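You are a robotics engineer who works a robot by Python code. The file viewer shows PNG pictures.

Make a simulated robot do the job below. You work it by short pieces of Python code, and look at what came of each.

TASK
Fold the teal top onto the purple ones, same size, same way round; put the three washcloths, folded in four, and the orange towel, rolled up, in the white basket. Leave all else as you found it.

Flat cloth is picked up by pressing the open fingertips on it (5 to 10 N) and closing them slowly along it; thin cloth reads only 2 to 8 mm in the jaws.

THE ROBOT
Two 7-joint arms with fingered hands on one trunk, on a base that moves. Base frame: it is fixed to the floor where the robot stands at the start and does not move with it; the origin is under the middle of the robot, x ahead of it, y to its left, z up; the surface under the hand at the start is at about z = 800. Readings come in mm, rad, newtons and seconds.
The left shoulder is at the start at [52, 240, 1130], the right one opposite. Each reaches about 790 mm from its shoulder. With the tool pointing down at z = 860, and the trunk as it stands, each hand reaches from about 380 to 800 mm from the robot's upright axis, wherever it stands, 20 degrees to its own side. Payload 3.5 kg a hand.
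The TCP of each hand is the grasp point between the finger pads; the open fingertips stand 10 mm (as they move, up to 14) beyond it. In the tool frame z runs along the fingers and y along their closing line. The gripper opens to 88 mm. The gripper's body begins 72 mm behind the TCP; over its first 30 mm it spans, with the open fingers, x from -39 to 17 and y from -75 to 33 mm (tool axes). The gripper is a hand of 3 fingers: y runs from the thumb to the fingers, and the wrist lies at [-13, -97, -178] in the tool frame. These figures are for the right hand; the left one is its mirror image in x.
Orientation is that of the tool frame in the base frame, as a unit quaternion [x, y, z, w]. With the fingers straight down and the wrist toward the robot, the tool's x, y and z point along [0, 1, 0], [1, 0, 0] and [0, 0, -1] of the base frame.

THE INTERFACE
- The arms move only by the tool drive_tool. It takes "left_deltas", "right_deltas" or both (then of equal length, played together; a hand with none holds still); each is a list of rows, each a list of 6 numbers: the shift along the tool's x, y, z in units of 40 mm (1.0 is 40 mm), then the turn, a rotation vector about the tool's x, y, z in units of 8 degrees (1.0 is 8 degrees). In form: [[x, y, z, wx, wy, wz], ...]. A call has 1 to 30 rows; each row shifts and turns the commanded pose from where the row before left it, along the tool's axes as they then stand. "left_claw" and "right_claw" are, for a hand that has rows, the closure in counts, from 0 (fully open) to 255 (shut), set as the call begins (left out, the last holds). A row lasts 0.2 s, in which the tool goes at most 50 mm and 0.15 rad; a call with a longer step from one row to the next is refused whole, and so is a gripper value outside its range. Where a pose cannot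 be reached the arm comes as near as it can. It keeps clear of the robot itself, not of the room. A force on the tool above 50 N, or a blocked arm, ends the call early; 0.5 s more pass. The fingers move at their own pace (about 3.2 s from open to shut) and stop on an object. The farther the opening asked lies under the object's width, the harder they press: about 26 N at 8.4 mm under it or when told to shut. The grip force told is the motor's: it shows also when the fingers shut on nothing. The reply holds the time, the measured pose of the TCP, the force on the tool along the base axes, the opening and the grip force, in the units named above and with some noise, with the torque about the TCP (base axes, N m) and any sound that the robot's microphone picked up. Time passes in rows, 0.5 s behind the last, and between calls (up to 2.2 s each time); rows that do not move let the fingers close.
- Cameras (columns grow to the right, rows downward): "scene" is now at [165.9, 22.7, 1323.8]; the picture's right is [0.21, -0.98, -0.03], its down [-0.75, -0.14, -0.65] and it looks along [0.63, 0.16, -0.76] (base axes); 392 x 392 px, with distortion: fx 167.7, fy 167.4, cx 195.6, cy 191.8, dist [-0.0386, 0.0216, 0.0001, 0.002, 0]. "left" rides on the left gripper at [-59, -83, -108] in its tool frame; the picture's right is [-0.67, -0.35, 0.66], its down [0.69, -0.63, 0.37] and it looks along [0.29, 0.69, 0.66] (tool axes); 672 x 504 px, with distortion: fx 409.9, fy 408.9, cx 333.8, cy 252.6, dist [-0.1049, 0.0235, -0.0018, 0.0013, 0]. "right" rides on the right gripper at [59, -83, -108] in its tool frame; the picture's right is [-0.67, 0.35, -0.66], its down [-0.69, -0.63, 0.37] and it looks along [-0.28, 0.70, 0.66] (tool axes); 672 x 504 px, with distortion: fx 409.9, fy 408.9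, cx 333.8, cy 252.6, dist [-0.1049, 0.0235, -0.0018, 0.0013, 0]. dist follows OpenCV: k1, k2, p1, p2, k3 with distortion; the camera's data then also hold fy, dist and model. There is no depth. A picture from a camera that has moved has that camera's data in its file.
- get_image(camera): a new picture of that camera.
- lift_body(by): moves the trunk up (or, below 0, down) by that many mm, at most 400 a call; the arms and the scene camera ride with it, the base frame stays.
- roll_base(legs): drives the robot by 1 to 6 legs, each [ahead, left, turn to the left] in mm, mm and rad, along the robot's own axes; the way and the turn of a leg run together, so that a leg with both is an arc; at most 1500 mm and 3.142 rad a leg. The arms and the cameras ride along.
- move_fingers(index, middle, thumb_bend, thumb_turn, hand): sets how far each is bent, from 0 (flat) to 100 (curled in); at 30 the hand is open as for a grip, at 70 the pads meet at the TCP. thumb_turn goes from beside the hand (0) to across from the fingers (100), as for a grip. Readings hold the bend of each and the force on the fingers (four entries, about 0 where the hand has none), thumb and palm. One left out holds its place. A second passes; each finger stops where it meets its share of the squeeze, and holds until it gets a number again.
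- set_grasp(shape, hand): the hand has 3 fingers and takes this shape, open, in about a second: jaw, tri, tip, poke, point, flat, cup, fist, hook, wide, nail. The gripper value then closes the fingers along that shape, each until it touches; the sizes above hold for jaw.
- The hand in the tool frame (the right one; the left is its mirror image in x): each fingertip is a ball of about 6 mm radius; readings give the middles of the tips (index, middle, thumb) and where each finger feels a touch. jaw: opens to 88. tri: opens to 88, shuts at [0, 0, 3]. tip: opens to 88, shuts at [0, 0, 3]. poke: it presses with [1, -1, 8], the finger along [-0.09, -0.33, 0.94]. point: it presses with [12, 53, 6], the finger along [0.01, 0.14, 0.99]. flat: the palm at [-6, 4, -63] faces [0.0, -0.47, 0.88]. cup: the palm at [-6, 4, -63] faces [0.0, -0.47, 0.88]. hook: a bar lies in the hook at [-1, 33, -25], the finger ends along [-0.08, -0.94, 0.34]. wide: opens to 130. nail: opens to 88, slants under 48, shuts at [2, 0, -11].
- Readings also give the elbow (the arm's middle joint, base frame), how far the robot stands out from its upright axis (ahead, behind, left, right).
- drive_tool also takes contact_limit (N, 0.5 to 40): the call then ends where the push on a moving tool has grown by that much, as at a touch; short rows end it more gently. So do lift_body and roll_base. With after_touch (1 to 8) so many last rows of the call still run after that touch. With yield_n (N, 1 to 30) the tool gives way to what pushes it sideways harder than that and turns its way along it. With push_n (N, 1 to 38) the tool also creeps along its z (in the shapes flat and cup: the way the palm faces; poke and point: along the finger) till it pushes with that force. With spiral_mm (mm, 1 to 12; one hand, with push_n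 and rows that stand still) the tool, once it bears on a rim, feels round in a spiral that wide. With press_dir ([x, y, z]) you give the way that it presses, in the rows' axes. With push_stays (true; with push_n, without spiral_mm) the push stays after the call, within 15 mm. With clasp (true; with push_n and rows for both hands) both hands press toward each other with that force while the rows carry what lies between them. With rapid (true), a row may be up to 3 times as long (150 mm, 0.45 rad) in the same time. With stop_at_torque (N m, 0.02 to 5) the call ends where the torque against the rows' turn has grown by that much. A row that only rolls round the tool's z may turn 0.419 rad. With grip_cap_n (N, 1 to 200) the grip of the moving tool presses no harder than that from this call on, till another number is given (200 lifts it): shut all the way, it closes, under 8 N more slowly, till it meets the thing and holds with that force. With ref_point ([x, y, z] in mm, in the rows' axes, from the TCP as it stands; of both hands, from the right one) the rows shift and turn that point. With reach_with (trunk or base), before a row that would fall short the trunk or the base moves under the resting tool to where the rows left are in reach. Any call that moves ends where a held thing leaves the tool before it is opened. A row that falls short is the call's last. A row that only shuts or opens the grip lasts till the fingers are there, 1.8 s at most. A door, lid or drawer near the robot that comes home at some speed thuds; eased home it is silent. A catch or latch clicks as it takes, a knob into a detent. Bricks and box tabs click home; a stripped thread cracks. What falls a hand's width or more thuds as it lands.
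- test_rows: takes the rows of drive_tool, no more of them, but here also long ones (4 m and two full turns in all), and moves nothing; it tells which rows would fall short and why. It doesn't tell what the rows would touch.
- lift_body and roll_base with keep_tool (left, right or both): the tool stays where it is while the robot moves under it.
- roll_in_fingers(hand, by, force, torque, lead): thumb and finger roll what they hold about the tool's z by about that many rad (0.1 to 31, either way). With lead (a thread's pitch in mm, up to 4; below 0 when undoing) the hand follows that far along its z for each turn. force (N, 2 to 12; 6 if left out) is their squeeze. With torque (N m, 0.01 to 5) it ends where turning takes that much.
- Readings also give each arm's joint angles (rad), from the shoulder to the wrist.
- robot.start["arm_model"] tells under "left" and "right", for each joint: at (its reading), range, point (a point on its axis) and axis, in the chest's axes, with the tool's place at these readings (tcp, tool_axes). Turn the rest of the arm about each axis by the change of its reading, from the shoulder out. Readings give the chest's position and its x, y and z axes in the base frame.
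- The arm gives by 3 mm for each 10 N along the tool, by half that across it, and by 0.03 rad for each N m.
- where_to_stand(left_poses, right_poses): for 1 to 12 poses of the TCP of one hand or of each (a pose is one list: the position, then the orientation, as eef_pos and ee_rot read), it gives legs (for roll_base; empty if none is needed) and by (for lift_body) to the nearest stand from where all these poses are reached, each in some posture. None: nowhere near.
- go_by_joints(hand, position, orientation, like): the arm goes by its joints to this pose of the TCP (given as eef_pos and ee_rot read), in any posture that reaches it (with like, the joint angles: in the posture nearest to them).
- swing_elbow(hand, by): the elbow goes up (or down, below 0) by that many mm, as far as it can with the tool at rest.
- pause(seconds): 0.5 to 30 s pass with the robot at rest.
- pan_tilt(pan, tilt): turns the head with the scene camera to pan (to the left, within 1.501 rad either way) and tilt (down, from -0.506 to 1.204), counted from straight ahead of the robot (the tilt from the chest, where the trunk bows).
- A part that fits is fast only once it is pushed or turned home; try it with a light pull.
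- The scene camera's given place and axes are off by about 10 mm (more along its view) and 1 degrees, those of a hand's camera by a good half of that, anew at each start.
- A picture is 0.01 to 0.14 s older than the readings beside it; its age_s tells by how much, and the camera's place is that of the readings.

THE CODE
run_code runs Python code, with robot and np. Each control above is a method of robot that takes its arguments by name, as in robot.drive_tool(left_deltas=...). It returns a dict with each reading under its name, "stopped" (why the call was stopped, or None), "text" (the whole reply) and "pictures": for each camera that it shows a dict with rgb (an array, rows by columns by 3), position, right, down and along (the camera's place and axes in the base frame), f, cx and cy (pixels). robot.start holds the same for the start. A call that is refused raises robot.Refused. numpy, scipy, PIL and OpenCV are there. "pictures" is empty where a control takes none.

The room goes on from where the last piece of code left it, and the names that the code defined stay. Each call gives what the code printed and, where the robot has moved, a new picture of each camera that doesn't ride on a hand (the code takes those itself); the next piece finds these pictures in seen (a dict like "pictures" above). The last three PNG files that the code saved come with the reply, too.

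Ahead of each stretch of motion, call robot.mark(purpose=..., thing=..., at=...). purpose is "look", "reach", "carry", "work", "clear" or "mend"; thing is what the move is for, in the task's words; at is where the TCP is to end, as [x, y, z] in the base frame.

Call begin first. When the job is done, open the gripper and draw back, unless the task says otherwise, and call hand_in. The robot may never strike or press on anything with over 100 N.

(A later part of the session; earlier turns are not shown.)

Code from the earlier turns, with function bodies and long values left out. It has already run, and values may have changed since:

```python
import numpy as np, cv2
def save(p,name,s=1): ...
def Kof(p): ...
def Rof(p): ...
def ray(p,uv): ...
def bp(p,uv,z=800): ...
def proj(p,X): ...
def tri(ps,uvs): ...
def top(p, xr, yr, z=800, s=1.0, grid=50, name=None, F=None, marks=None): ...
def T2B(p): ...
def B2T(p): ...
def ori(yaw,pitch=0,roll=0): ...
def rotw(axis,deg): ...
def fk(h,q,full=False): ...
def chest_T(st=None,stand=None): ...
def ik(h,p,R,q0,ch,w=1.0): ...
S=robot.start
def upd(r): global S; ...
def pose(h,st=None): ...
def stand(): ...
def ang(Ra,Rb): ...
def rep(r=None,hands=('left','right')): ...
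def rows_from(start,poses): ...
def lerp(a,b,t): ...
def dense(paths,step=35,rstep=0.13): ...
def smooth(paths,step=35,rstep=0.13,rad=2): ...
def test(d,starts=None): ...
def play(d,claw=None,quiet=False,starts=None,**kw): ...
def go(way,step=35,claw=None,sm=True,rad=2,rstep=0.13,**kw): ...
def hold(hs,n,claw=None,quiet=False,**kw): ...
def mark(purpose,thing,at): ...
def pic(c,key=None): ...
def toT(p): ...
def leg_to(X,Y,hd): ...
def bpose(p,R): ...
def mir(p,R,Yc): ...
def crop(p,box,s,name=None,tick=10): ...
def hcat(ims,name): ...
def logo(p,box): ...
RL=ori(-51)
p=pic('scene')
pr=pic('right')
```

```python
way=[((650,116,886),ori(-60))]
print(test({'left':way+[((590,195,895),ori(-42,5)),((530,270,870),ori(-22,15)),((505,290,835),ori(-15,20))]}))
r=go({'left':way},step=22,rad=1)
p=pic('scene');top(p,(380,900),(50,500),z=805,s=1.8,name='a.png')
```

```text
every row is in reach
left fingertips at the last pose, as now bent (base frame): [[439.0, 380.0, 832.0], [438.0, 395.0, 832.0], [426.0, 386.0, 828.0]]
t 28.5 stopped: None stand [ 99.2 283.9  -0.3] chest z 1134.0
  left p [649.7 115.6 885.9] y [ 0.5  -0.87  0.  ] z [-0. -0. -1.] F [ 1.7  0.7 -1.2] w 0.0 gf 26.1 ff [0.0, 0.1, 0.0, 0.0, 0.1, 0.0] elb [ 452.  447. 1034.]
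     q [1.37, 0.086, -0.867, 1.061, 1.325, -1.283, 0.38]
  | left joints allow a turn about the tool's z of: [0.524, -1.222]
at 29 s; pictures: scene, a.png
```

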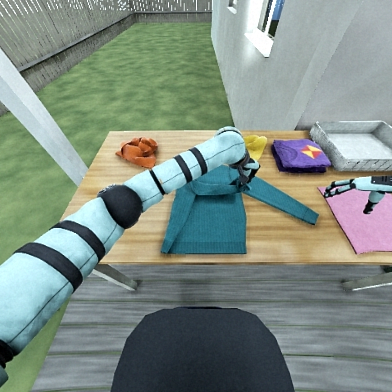

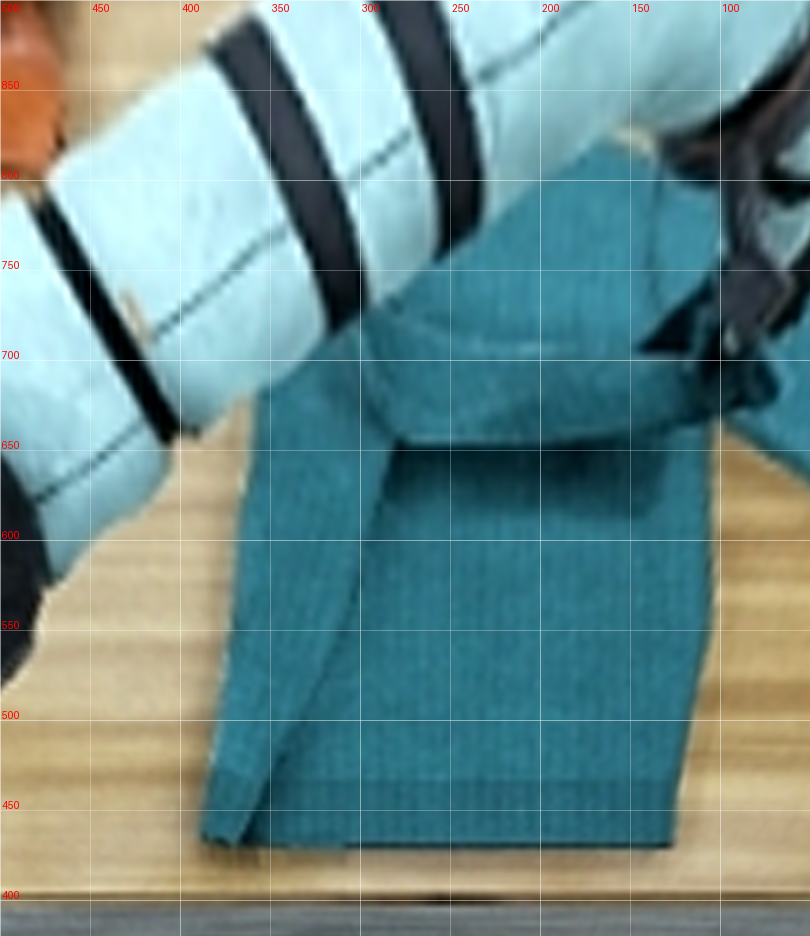

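```python
mark('work','teal top, left sleeve',(505,295,830))
r=go({'left':[((590,195,892),ori(-42,5)),((532,272,868),ori(-22,15)),((505,297,832),ori(-15,20))]},step=25,rad=2)
save(pic('left'),'b.png',1.5)
p=pic('scene');top(p,(380,900),(50,500),z=808,s=1.8,name='a.png')
```

```text
t 31.9 stopped: None stand [ 99.2 283.9  -0.3] chest z 1133.9
  left p [504.8 297.3 832.6] y [ 0.91 -0.25  0.34] z [ 0.33 -0.09 -0.94] F [1.  0.1 0.4] w 0.0 gf 26.0 ff [0.0, 0.0, 0.0, 0.1, 0.0, 0.0] elb [325. 625. 894.]
     q [0.644, 0.511, -1.079, 2.26, 0.344, -1.81, 1.674]
  | left joints allow a turn about the tool's z of: [1.745, -0.873]
at 32 s; pictures: scene, b.png, a.png
```

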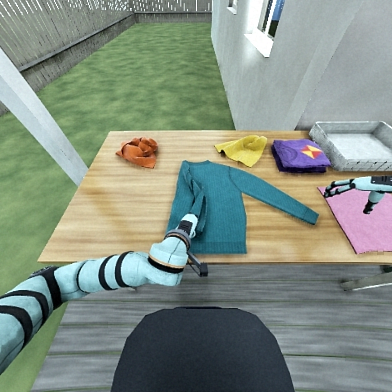

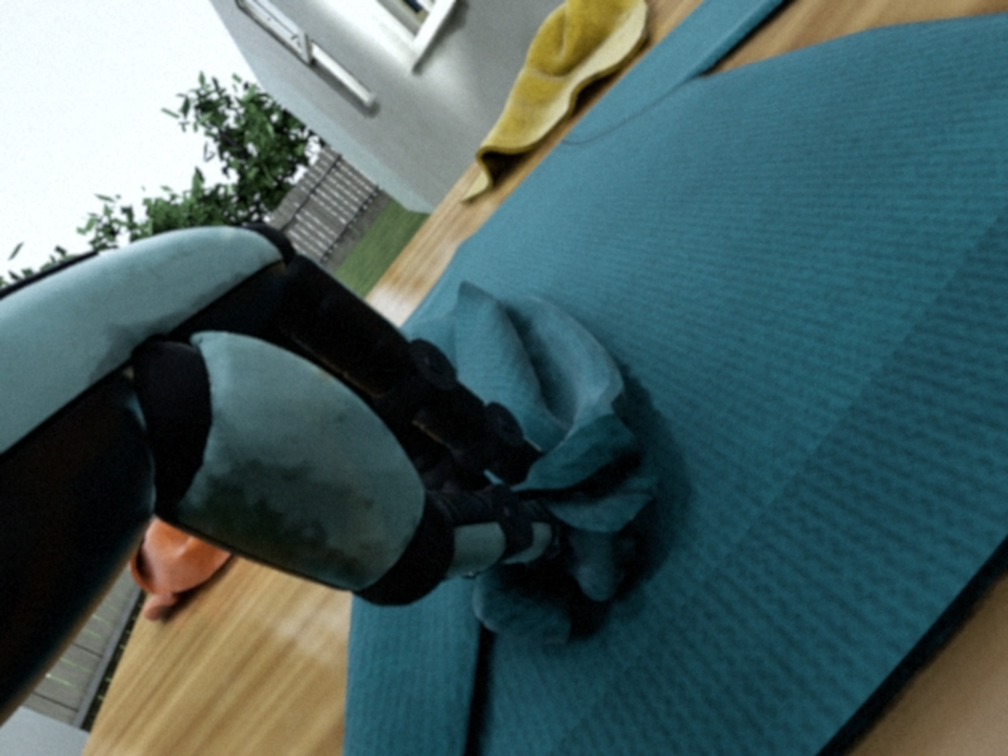

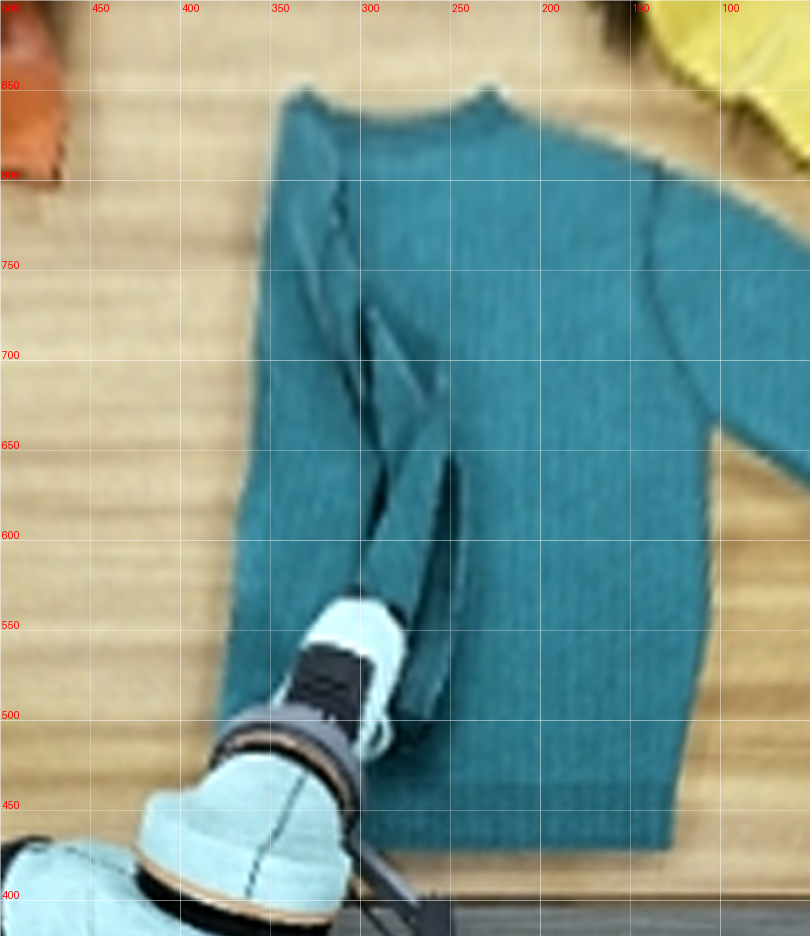

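```python
mark('clear','teal top, left cuff',(460,420,900))
p0,R_=pose('left')
way={'left':[(p0+[-2,0,-3],R_)]*1}
r=hold(['left'],5,claw=140,quiet=True)
r=go({'left':[(p0+[-14,4,45],ori(-22,14)),((460,420,905),ori(-70,0))]},step=28,rad=1)
save(pic('left'),'b.png',1.5)
p=pic('scene');top(p,(380,900),(50,500),z=808,s=1.8,name='a.png')
```

```text
t 36.3 stopped: None stand [ 99.2 283.9  -0.3] chest z 1134.6
  left p [459.3 420.2 904.4] y [ 0.35 -0.94  0.01] z [ 0.   -0.01 -1.  ] F [ 1.3 -0.4  1.4] w 40.2 gf 0.1 ff [0.0, 0.0, 0.0, 0.0, 0.1, 0.0] elb [ 314.  777. 1061.]
     q [0.778, 1.232, -0.703, 2.393, 1.658, -1.197, 0.347]
  | left joints allow a turn about the tool's z of: [4.538, -0.349]
at 36 s; pictures: scene, b.png, a.png
```

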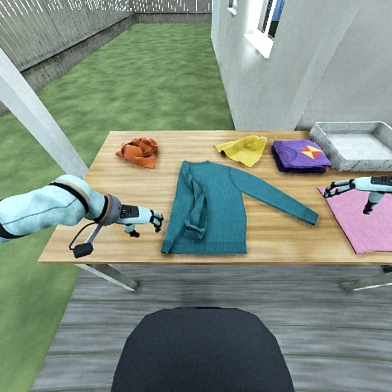

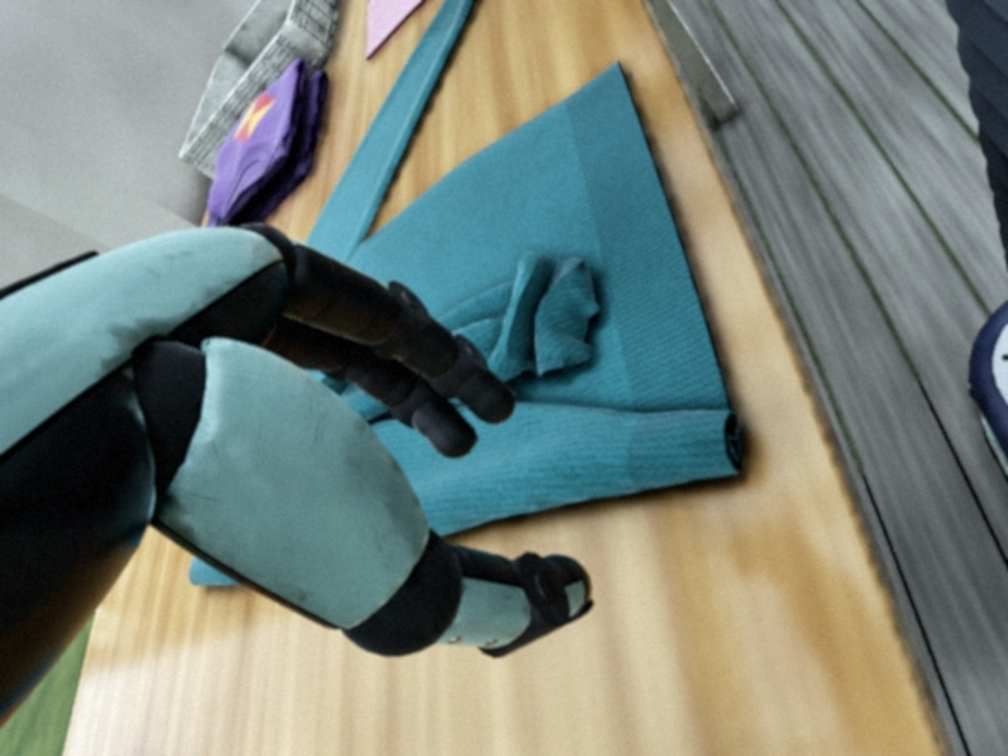

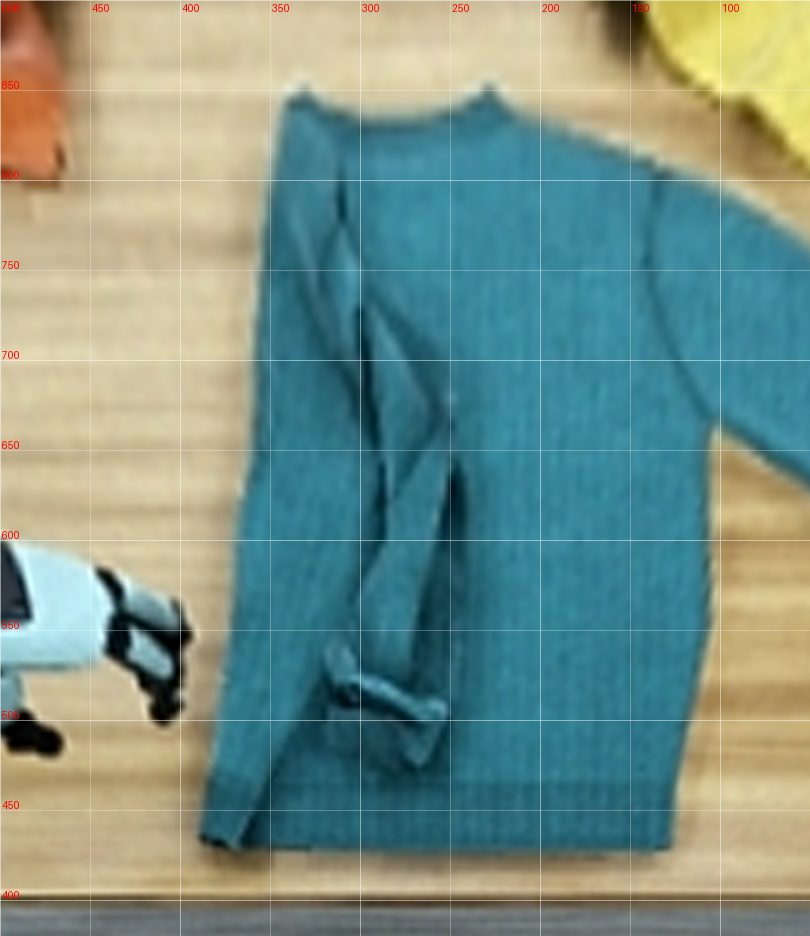

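```python
pr=pic('right');c=bp(pr,[(184,328),(250,388),(324,115),(409,141)],804);print(c.round(1))
e=(c[0]+c[1])/2;RR=ori(51);u=RR[:,1];GR=e+u*36;GR[2]=0;print(GR)
mark('work','teal top, left hem corner',(452,362,817))
RLh=ori(-90)
way={'left':[((453,408,850),RLh),((452,406,817),RLh)],'right':[(GR+[-6,-6,860],RR),(GR+[0,0,818],RR)]}
r=go(way,step=[28,12],rad=1,claw=140)
save(pic('left'),'a.png',1.2)
r=go({'left':[((452,362,817),RLh)]},step=8,rad=1)
save(pic('left'),'b.png',1.2);save(pic('right'),'c.png',1.2)
```

```text
[[ 530.4 -117.8  804. ]
 [ 571.2 -153.1  804. ]
 [ 671.5  102.1  804. ]
 [ 815.9  129.5  804. ]]
[ 573.4480533  -107.48528915    0.        ]
t 38.3 stopped: None stand [ 99.2 283.9  -0.3] chest z 1134.6
  left p [451.9 406.5 817.4] y [ 0. -1. -0.] z [-0.  0. -1.] F [1.7 0.6 0.7] w 40.2 gf 0.0 ff [0.0, 0.0, 0.0, 0.1, 0.1, 0.1] elb [ 317.  752. 1004.]
     q [0.698, 1.052, -0.838, 2.18, 1.714, -1.197, -0.194]
  right p [ 573.3 -107.3  818.5] y [ 0.63  0.78 -0.  ] z [-0. -0. -1.] F [ 0.2 -1.   1.5] w 39.7 gf 0.1 ff [0.0, 0.1, 0.0, 0.0, 0.0, 0.0] elb [ 235. -220.  996.]
     q [0.318, 1.101, -0.127, 1.621, 1.929, -1.351, -0.403]
  | left joints allow a turn about the tool's z of: [4.189, -2.443] | right joints allow a turn about the tool's z of: [3.84, -3.84]
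t 40.0 stopped: None stand [ 99.2 283.9  -0.3] chest z 1133.7
  left p [451.7 362.1 816.4] y [-0.01 -1.   -0.  ] z [ 0.  0. -1.] F [ 0.7  2.1 -0.5] w 40.2 gf 0.0 ff [0.0, 0.0, 0.1, 0.1, 0.0, 0.0] elb [342. 720. 983.]
     q [0.766, 0.916, -0.894, 2.166, 1.614, -1.255, -0.051]
  | left joints allow a turn about the tool's z of: [4.189, -2.269]
at 40 s; pictures: scene, a.png, b.png, c.png
```

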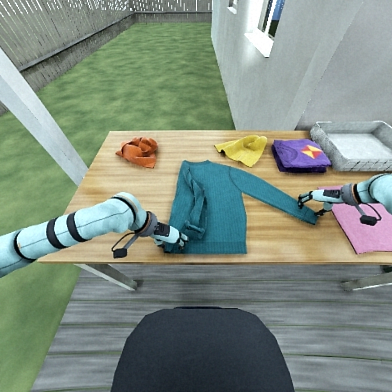

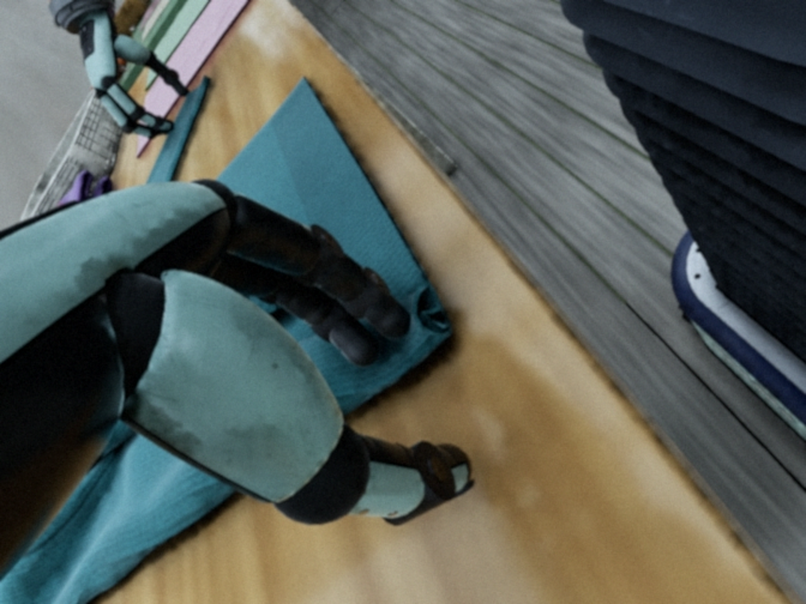

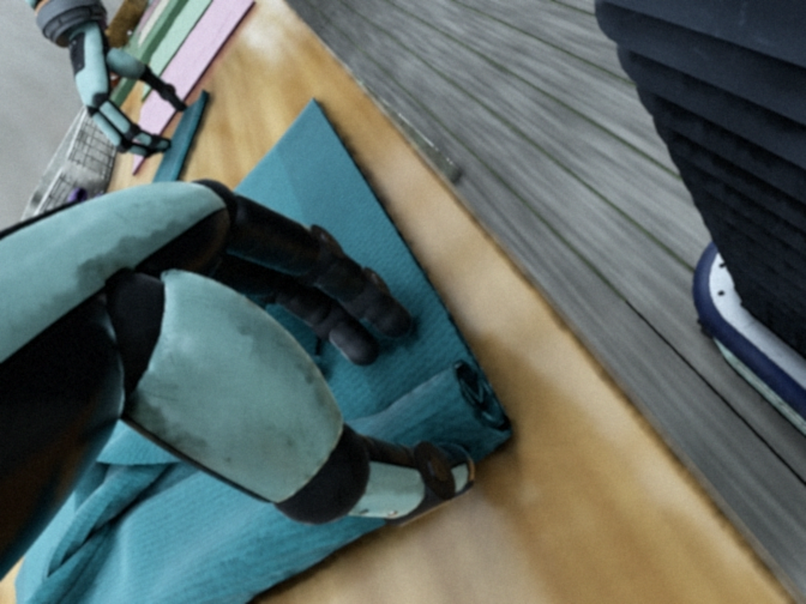

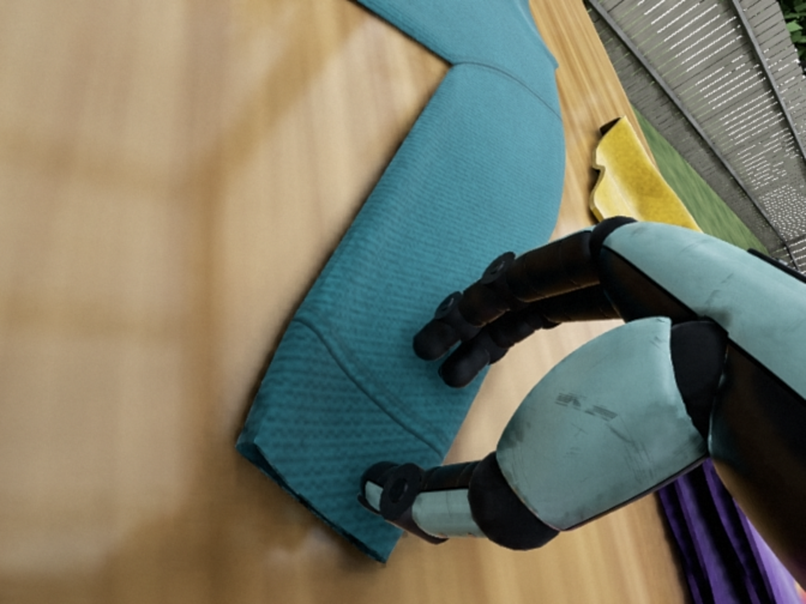

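```python
pl=pic('left');print(bp(pl,[(425,360)],803),bp(pl,[(380,302)],812),bp(pl,[(262,82)],804))
crop(pl,(260,220,480,440),4.5,'a.png',tick=20)
top(pl,(400,620),(250,450),z=806,s=4,name='b.png',grid=25)
print(S['left_fingertips'])
```

```text
[435.3124181  385.05499195 803.        ] [434.86641363 361.68989453 812.        ] [426.419403   129.00103448 804.        ]
[[-5.2, 26.8, 4.0], [8.4, 25.6, 3.4], [0.3, -26.5, 2.4]]
at 40 s; pictures: a.png, b.png
```

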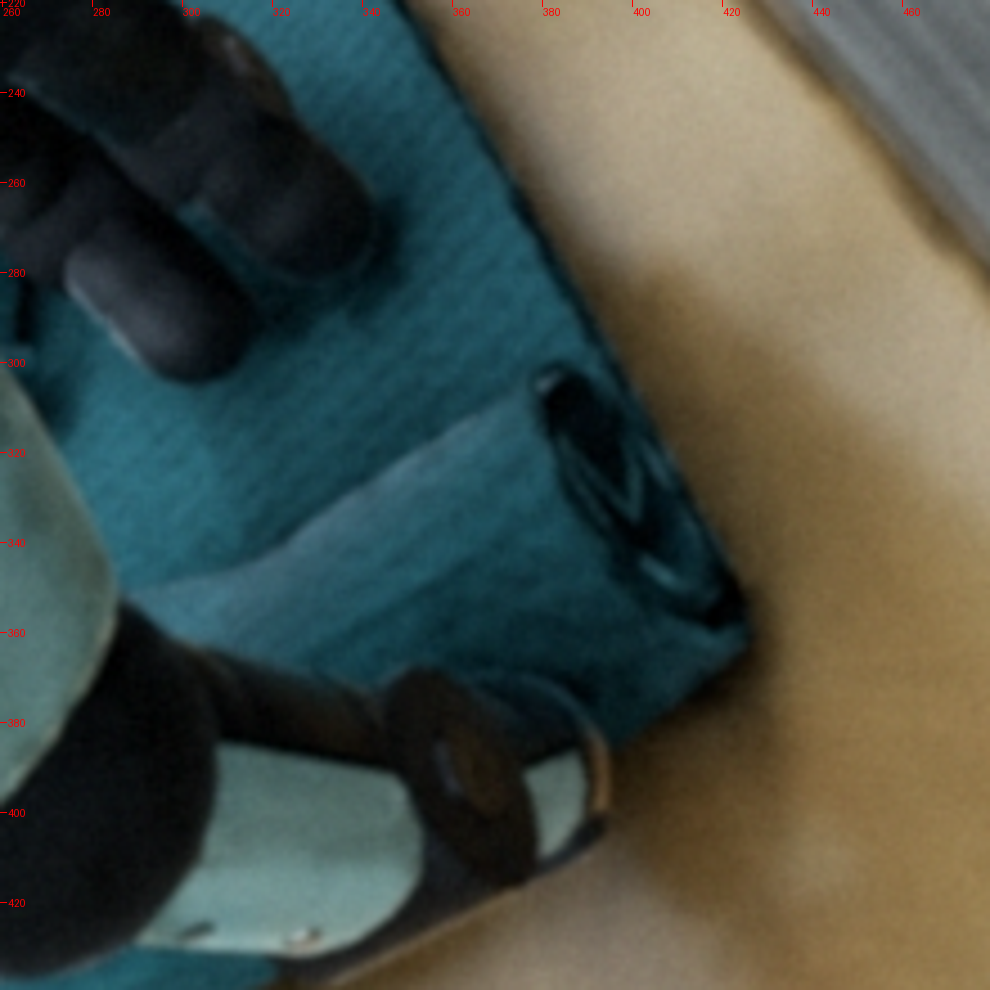

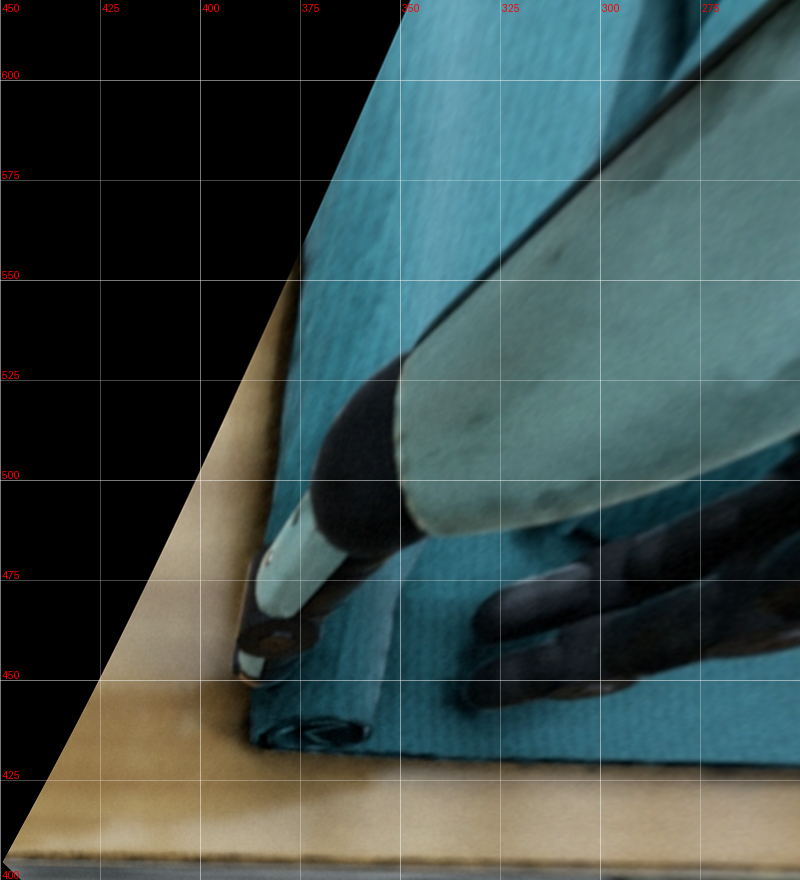

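```python
mark('work','teal top, left hem corner',(452,338,822))
p0,R_=pose('left')
d={'left':[(p0+[0,min(8,1.5*(i+1)),0],R_) for i in range(8)]}
r=play(d,claw=255)
save(pic('left'),'a.png',1.2)
r=go({'left':[((452,356,826),ori(-90,-12)),((452,336,822),ori(-90,-28))]},step=10,rad=1)
save(pic('left'),'b.png',1.2)
```

```text
t 42.1 stopped: None stand [ 99.2 283.9  -0.3] chest z 1133.8
  left p [452.1 369.9 816.8] y [-0.01 -1.   -0.  ] z [ 0.  0. -1.] F [1.3 0.2 0.2] w 0.0 gf 26.0 ff [0.0, 0.0, 0.0, 0.0, 0.0, 0.0] elb [338. 726. 986.]
     q [0.754, 0.939, -0.883, 2.169, 1.632, -1.246, -0.075]
  | left joints allow a turn about the tool's z of: [4.189, -2.269]
t 43.9 stopped: None stand [ 99.2 283.9  -0.3] chest z 1133.8
  left p [452.1 336.2 821.9] y [ 0.   -0.88 -0.47] z [-0.    0.47 -0.88] F [0.4 2.  0.6] w 0.0 gf 25.9 ff [0.0, 0.0, 0.1, 0.0, 0.1, 0.1] elb [ 438.  626. 1031.]
     q [1.21, 0.672, -1.237, 2.047, 1.714, -1.721, 0.539]
  | left joints allow a turn about the tool's z of: [1.571, -1.571]
at 44 s; pictures: scene, a.png, b.png
```

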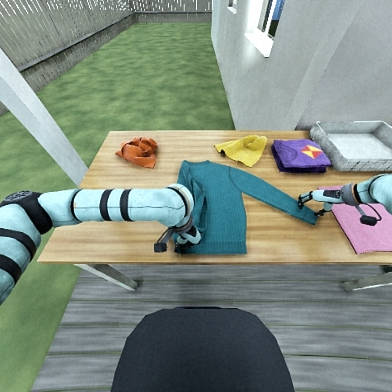

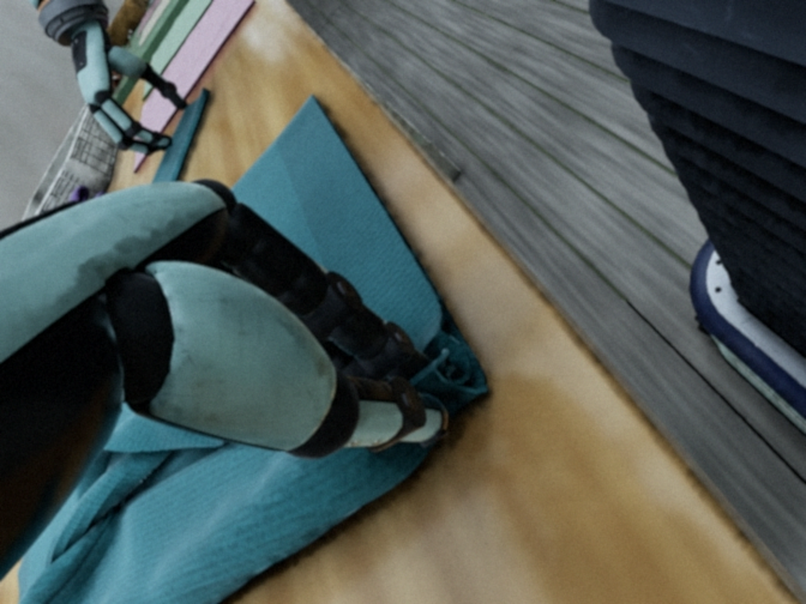

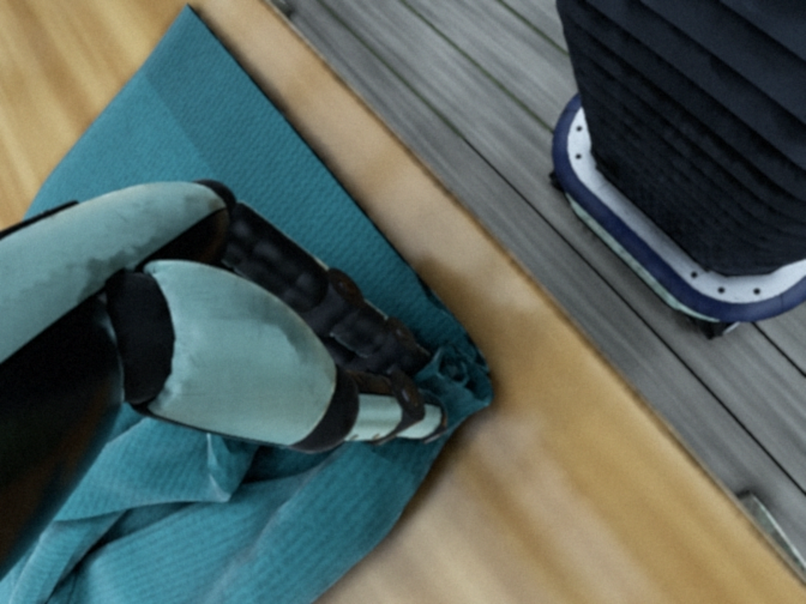

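```python
pl=pic('left');p=pic('scene')
hcat([top(pl,(400,640),(100,420),z=805,s=2.4,grid=25),top(p,(400,640),(100,420),z=805,s=2.4,grid=25)],'a.png')
```

```text
at 47 s; pictures: a.png
```

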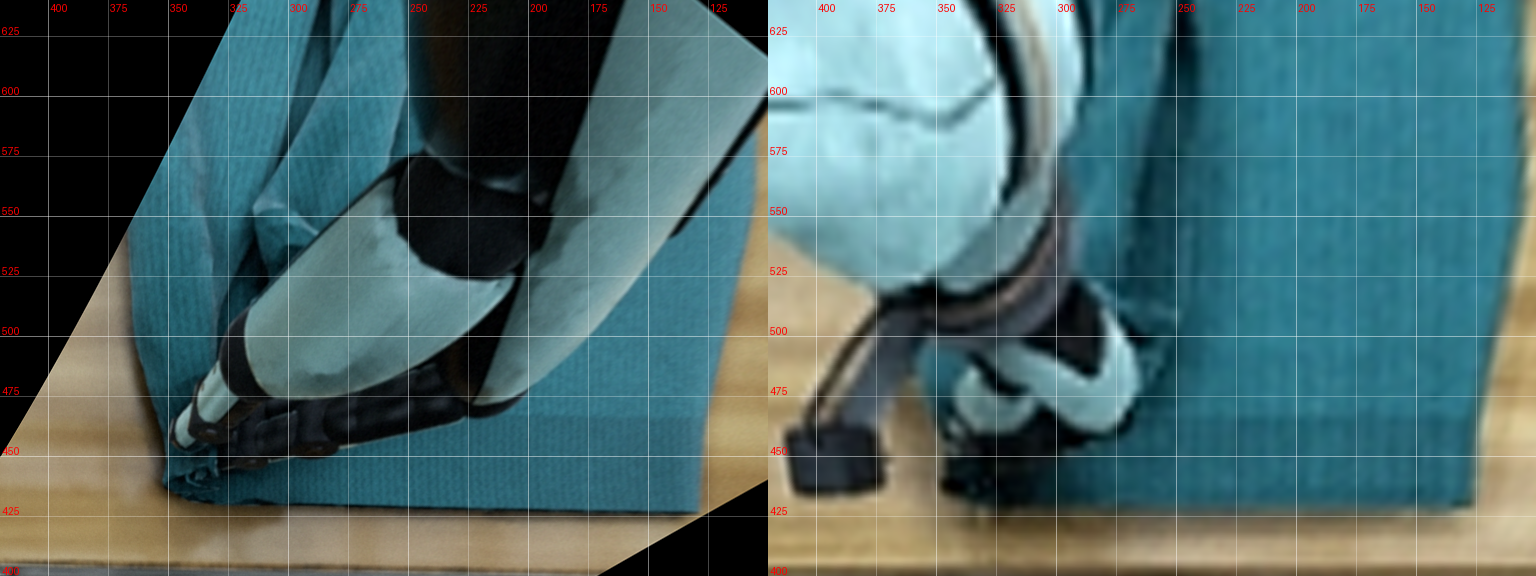

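```python
mark('clear','teal top, left hem corner',(600,620,940))
p0,R_=pose('left')
hold(['left'],3,claw=170,quiet=True)
r=go({'left':[(p0+[0,-6,35],ori(-90,-20)),((500,430,920),ori(-80,-5)),((600,620,940),ori(-65,0))]},step=[20,35,42],rad=1)
mark('work','teal top, right cuff',GR+[12,15,812])
def pinch(hs,open_mm,shift=0.47,n_press=3,force=7,quiet=False):
    hold(hs,n_press,push_n=force,quiet=quiet)
    n=int(round(open_mm*shift/2.8)) if shift else 0
    tot=int(np.ceil(open_mm/5.5))+3
    sg=np.sign(shift) if shift else 0;n=abs(n)
    a={}
    for h in hs:
        a[h+'_deltas']=[[0,sg*2.8/40,0,0,0,0]]*n+[[0]*6]*(tot-n);a[h+'_claw']=255
    r=upd(robot.drive_tool(**a,push_n=force));rep(r,hs)
    for h in hs: print('   tips',r[h+'_fingertips'])
    return r
p0,R_=pose('right')
play({'right':[(p0+[0,0,-2.5],R_),(p0+[0,0,-5],R_)]},quiet=True)
pinch(['right'],40)
save(pic('right'),'b.png',1.3)
p=pic('scene');top(p,(380,900),(50,500),z=808,s=1.8,name='a.png')
```

```text
t 52.0 stopped: None stand [ 99.2 283.9  -0.3] chest z 1134.8
  left p [599.9 621.4 940.8] y [ 0.42 -0.91  0.  ] z [ 0. -0. -1.] F [-0.1 -0.6 -0.6] w 29.4 gf 0.0 ff [0.1, 0.0, 0.0, 0.0, 0.1, 0.0] elb [ 292.  795. 1100.]
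     q [0.763, 1.375, -0.496, 1.642, 2.318, -1.407, -0.421]
  | left joints allow a turn about the tool's z of: [0.873, -2.269]
t 53.7 stopped: None stand [ 99.2 283.9  -0.3] chest z 1135.0
  right p [ 573.3 -106.5  811.1] y [ 0.63  0.78 -0.  ] z [-0. -0. -1.] F [-0.2 -0.4  6.9] w 38.6 gf 0.0 ff [0.0, 0.0, 0.0, 0.1, 0.0, 0.0] elb [ 235. -218.  992.]
     q [0.314, 1.086, -0.133, 1.606, 1.915, -1.34, -0.422]
  | right joints allow a turn about the tool's z of: [3.84, -3.84]
t 56.3 stopped: None stand [ 99.2 283.9  -0.3] chest z 1134.9
  right p [585.3 -91.7 811.6] y [ 0.63  0.78 -0.01] z [-0. -0. -1.] F [-2.5  0.3  6.3] w 0.0 gf 25.8 ff [0.0, 0.0, 0.1, 0.1, 0.0, 0.0] elb [ 248. -212.  989.]
     q [0.372, 1.063, -0.176, 1.599, 1.881, -1.342, -0.382]
  | right joints allow a turn about the tool's z of: [3.665, -3.84]
   tips [[5.1, 2.0, 3.0], [-8.4, 2.6, 4.0], [0.1, -8.8, 3.2]]
at 56 s; pictures: scene, b.png, a.png
```

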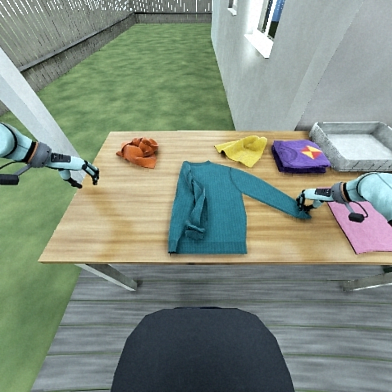

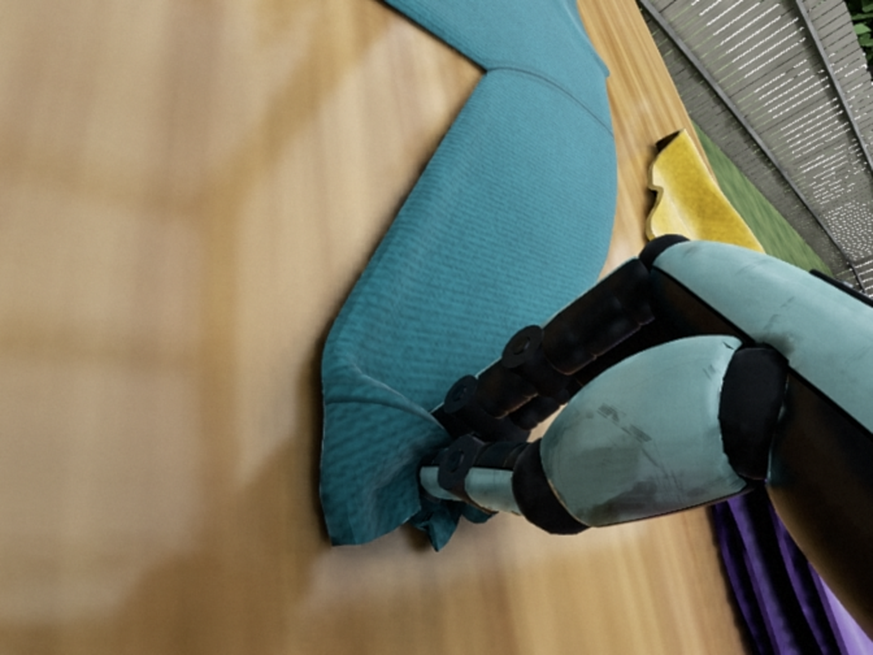

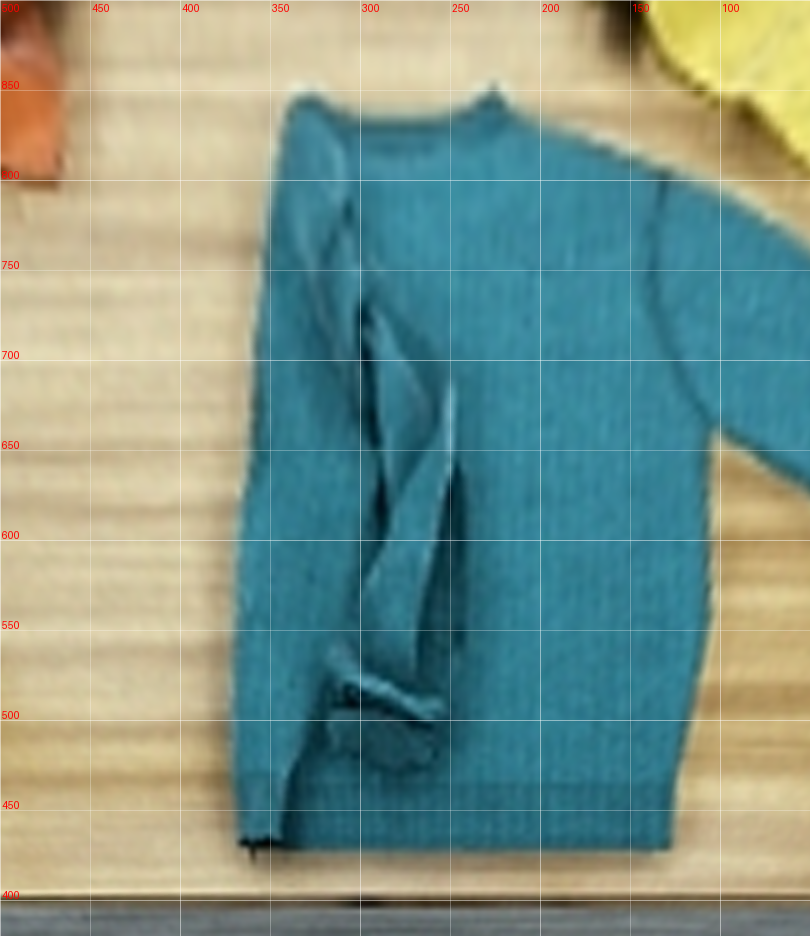

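```python
way=[((588,-82,840),RR),((620,-10,905),ori(54)),((660,90,975),ori(56)),((688,182,1003),ori(58)),((695,290,960),ori(58)),((695,420,890),ori(56))]
print(test({'right':way+[((695,450,886),ori(56))]}))
mark('work','teal top, right sleeve and side',(695,420,890))
r=go({'right':way},step=[20,30,32,32,32,30],rad=2)
save(pic('left'),'b.png',1.5)
p=pic('scene');top(p,(380,900),(50,500),z=806,s=1.8,name='a.png')
```

```text
every row is in reach
right fingertips at the last pose, as now bent (base frame): [[589.0, 584.0, 882.0], [602.0, 578.0, 881.0], [589.0, 572.0, 882.0]]
t 62.2 stopped: None stand [ 99.2 283.9  -0.3] chest z 1135.5
  right p [697.6 418.1 889.4] y [0.56 0.83 0.  ] z [ 0.  0. -1.] F [-0.9 -0.4  0.2] w 0.0 gf 26.0 ff [0.0, 0.1, 0.0, 0.0, 0.0, 0.0] elb [ 456.  117. 1051.]
     q [1.419, 0.096, -0.833, 0.883, 1.361, -1.225, 0.265]
  | right joints allow a turn about the tool's z of: [1.222, -0.349]
at 62 s; pictures: scene, b.png, a.png
```

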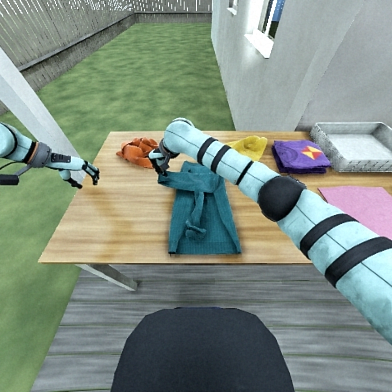

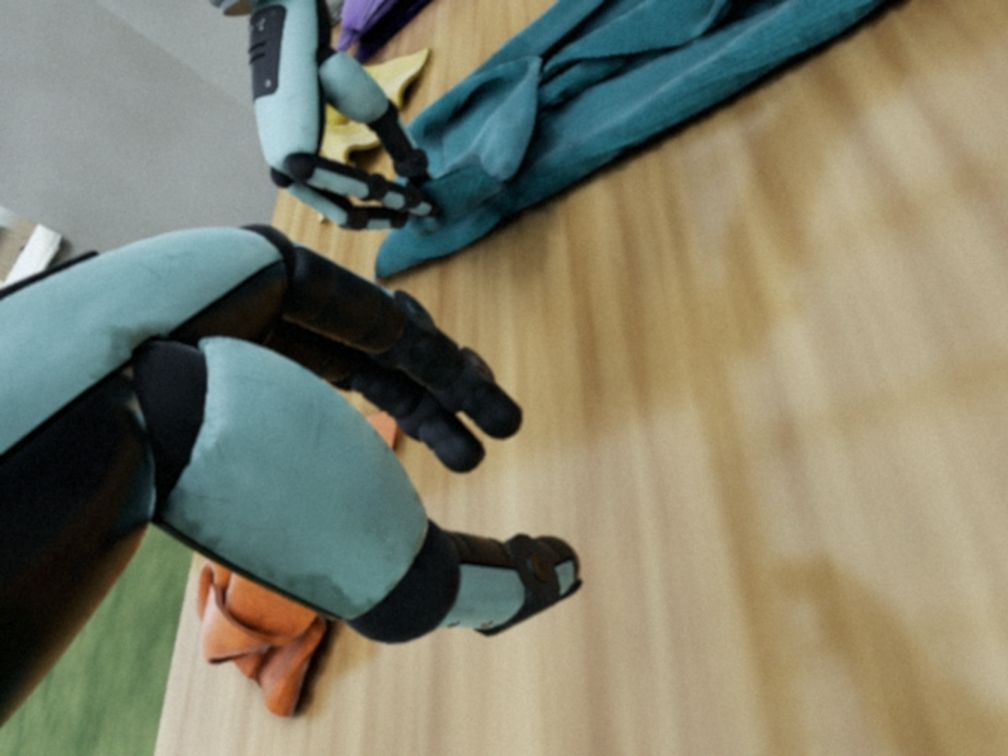

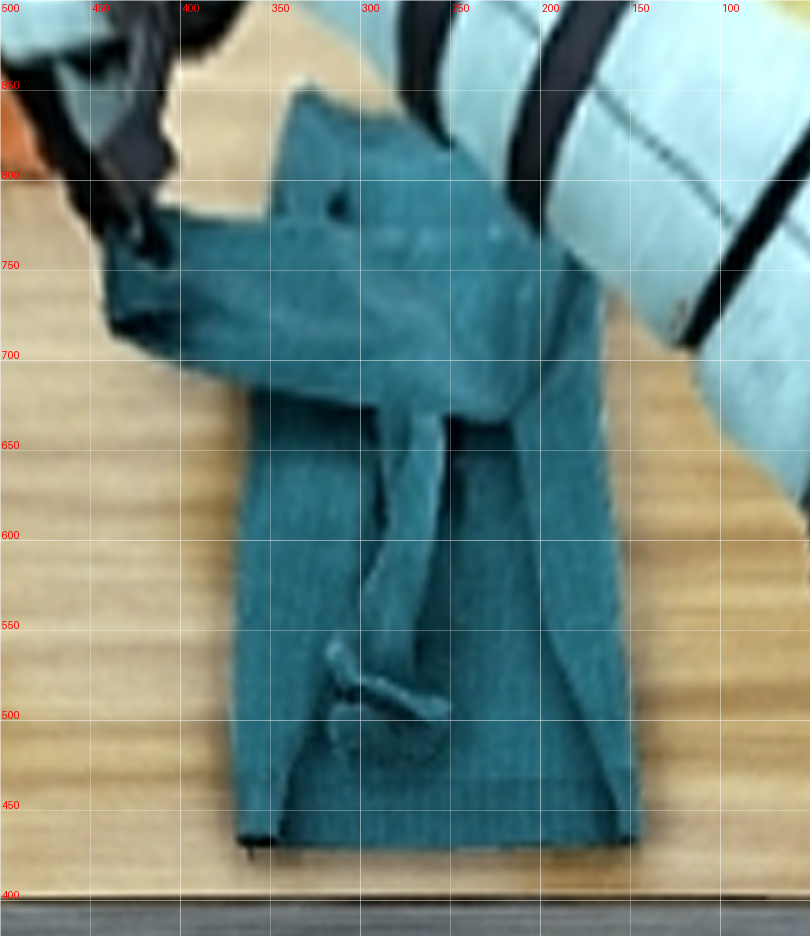

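```python
way=[((695,466,882),ori(56))]
print(test({'right':way}))
r=go({'right':way},step=18,rad=1)
p=pic('scene');top(p,(380,900),(50,500),z=806,s=1.8,name='a.png')
```

```text
every row is in reach
right fingertips at the last pose, as now bent (base frame): [[583.0, 601.0, 879.0], [596.0, 595.0, 878.0], [583.0, 589.0, 879.0]]
t 63.6 stopped: None stand [ 99.2 283.9  -0.3] chest z 1134.8
  right p [696.1 467.1 882.2] y [0.56 0.83 0.  ] z [ 0.  0. -1.] F [-0.1  0.1 -0.5] w 0.0 gf 26.2 ff [0.0, 0.1, 0.0, 0.0, 0.0, 0.0] elb [ 443.  177. 1079.]
     q [1.562, -0.077, -0.911, 0.548, 1.442, -1.073, 0.14]
  | right joints allow a turn about the tool's z of: [0.698, 0.0]
at 64 s; pictures: scene, a.png
```

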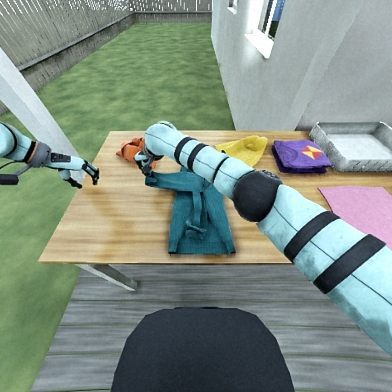

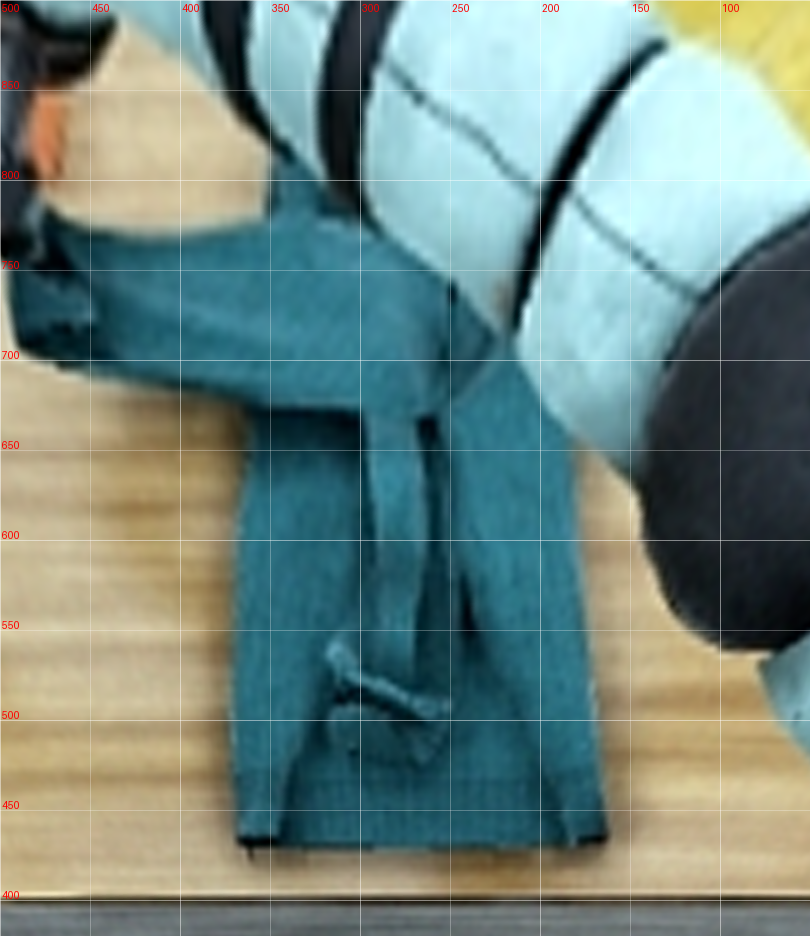

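```python
mark('work','teal top, right sleeve',(502,222,832))
way=[((625,365,905),ori(44,4)),((545,262,880),ori(26,14)),((502,222,833),ori(15,20))]
print(test({'right':way}))
r=go({'right':way},step=[30,27,22],rad=2)
save(pic('right'),'b.png',1.3)
p=pic('scene');top(p,(380,900),(50,500),z=808,s=1.8,name='a.png')
```

```text
every row is in reach
right fingertips at the last pose, as now bent (base frame): [[445.0, 324.0, 830.0], [451.0, 312.0, 829.0], [438.0, 315.0, 826.0]]
t 67.6 stopped: None stand [ 99.2 283.9  -0.3] chest z 1134.6
  right p [499.7 222.5 833. ] y [0.91 0.24 0.34] z [ 0.33  0.08 -0.94] F [ 0.4 -1.7  0.6] w 0.0 gf 25.9 ff [0.0, 0.0, 0.0, 0.0, 0.1, 0.1] elb [ 325. -111.  923.]
     q [0.665, 0.696, -1.121, 2.356, 0.365, -1.768, 1.765]
  | right joints allow a turn about the tool's z of: [1.222, -2.967]
at 68 s; pictures: scene, b.png, a.png
```

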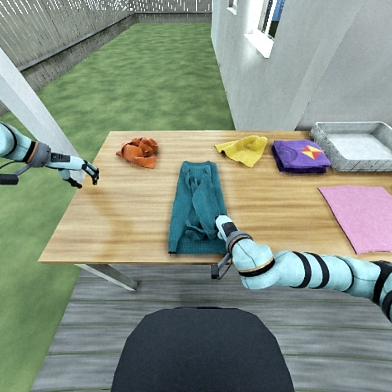

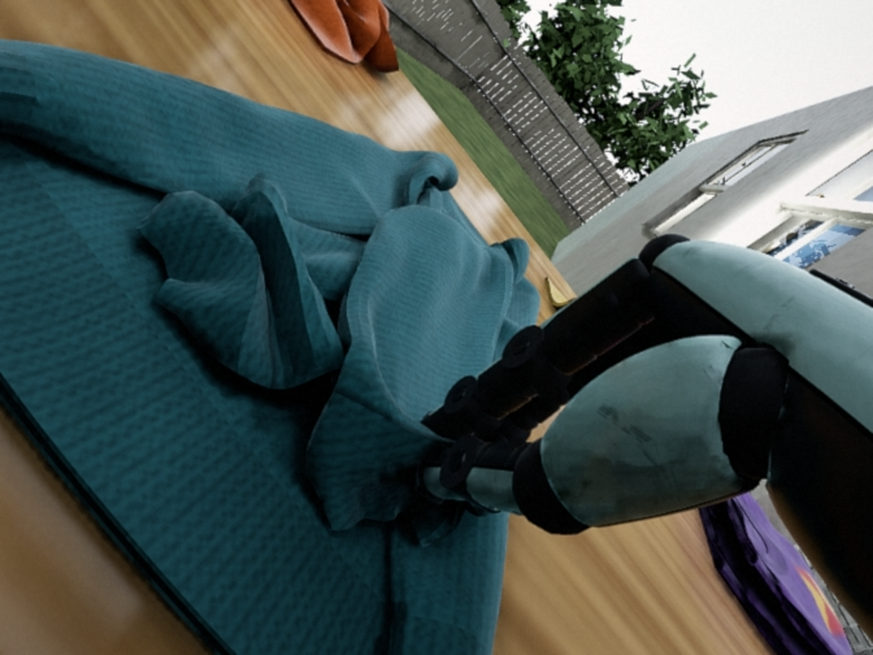

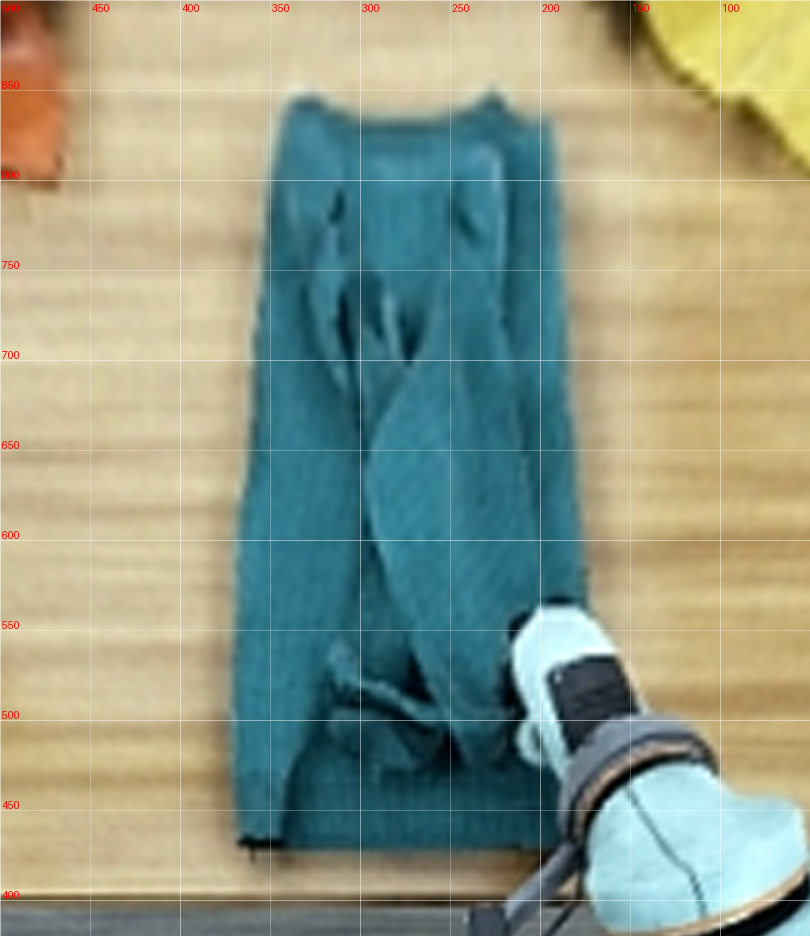

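```python
mark('clear','teal top, right cuff',(470,190,870))
p0,R_=pose('right')
hold(['right'],5,claw=140,quiet=True)
mark('reach','teal top, right hem corner',(450,174,817))
RRh=ori(90)
r=go({'right':[(p0+[-12,-4,38],ori(24,13)),((455,178,870),ori(75,2)),((450,172,840),RRh)]},step=[22,22,15],rad=1)
pr=pic('right');save(pr,'b.png',1.3)
top(pr,(400,620),(120,400),z=808,s=3.5,name='a.png',grid=25)
```

```text
t 72.6 stopped: None stand [ 99.2 283.9  -0.3] chest z 1135.1
  right p [450.2 172.6 840. ] y [0. 1. 0.] z [ 0.  0. -1.] F [-0.4  0.9 -0.5] w 38.6 gf 0.0 ff [0.0, 0.1, 0.0, 0.0, 0.0, 0.1] elb [ 362. -188. 1086.]
     q [1.098, 1.182, -1.26, 2.234, 1.679, -0.871, -0.143]
  | right joints allow a turn about the tool's z of: [1.745, -4.189]
at 73 s; pictures: scene, b.png, a.png
```

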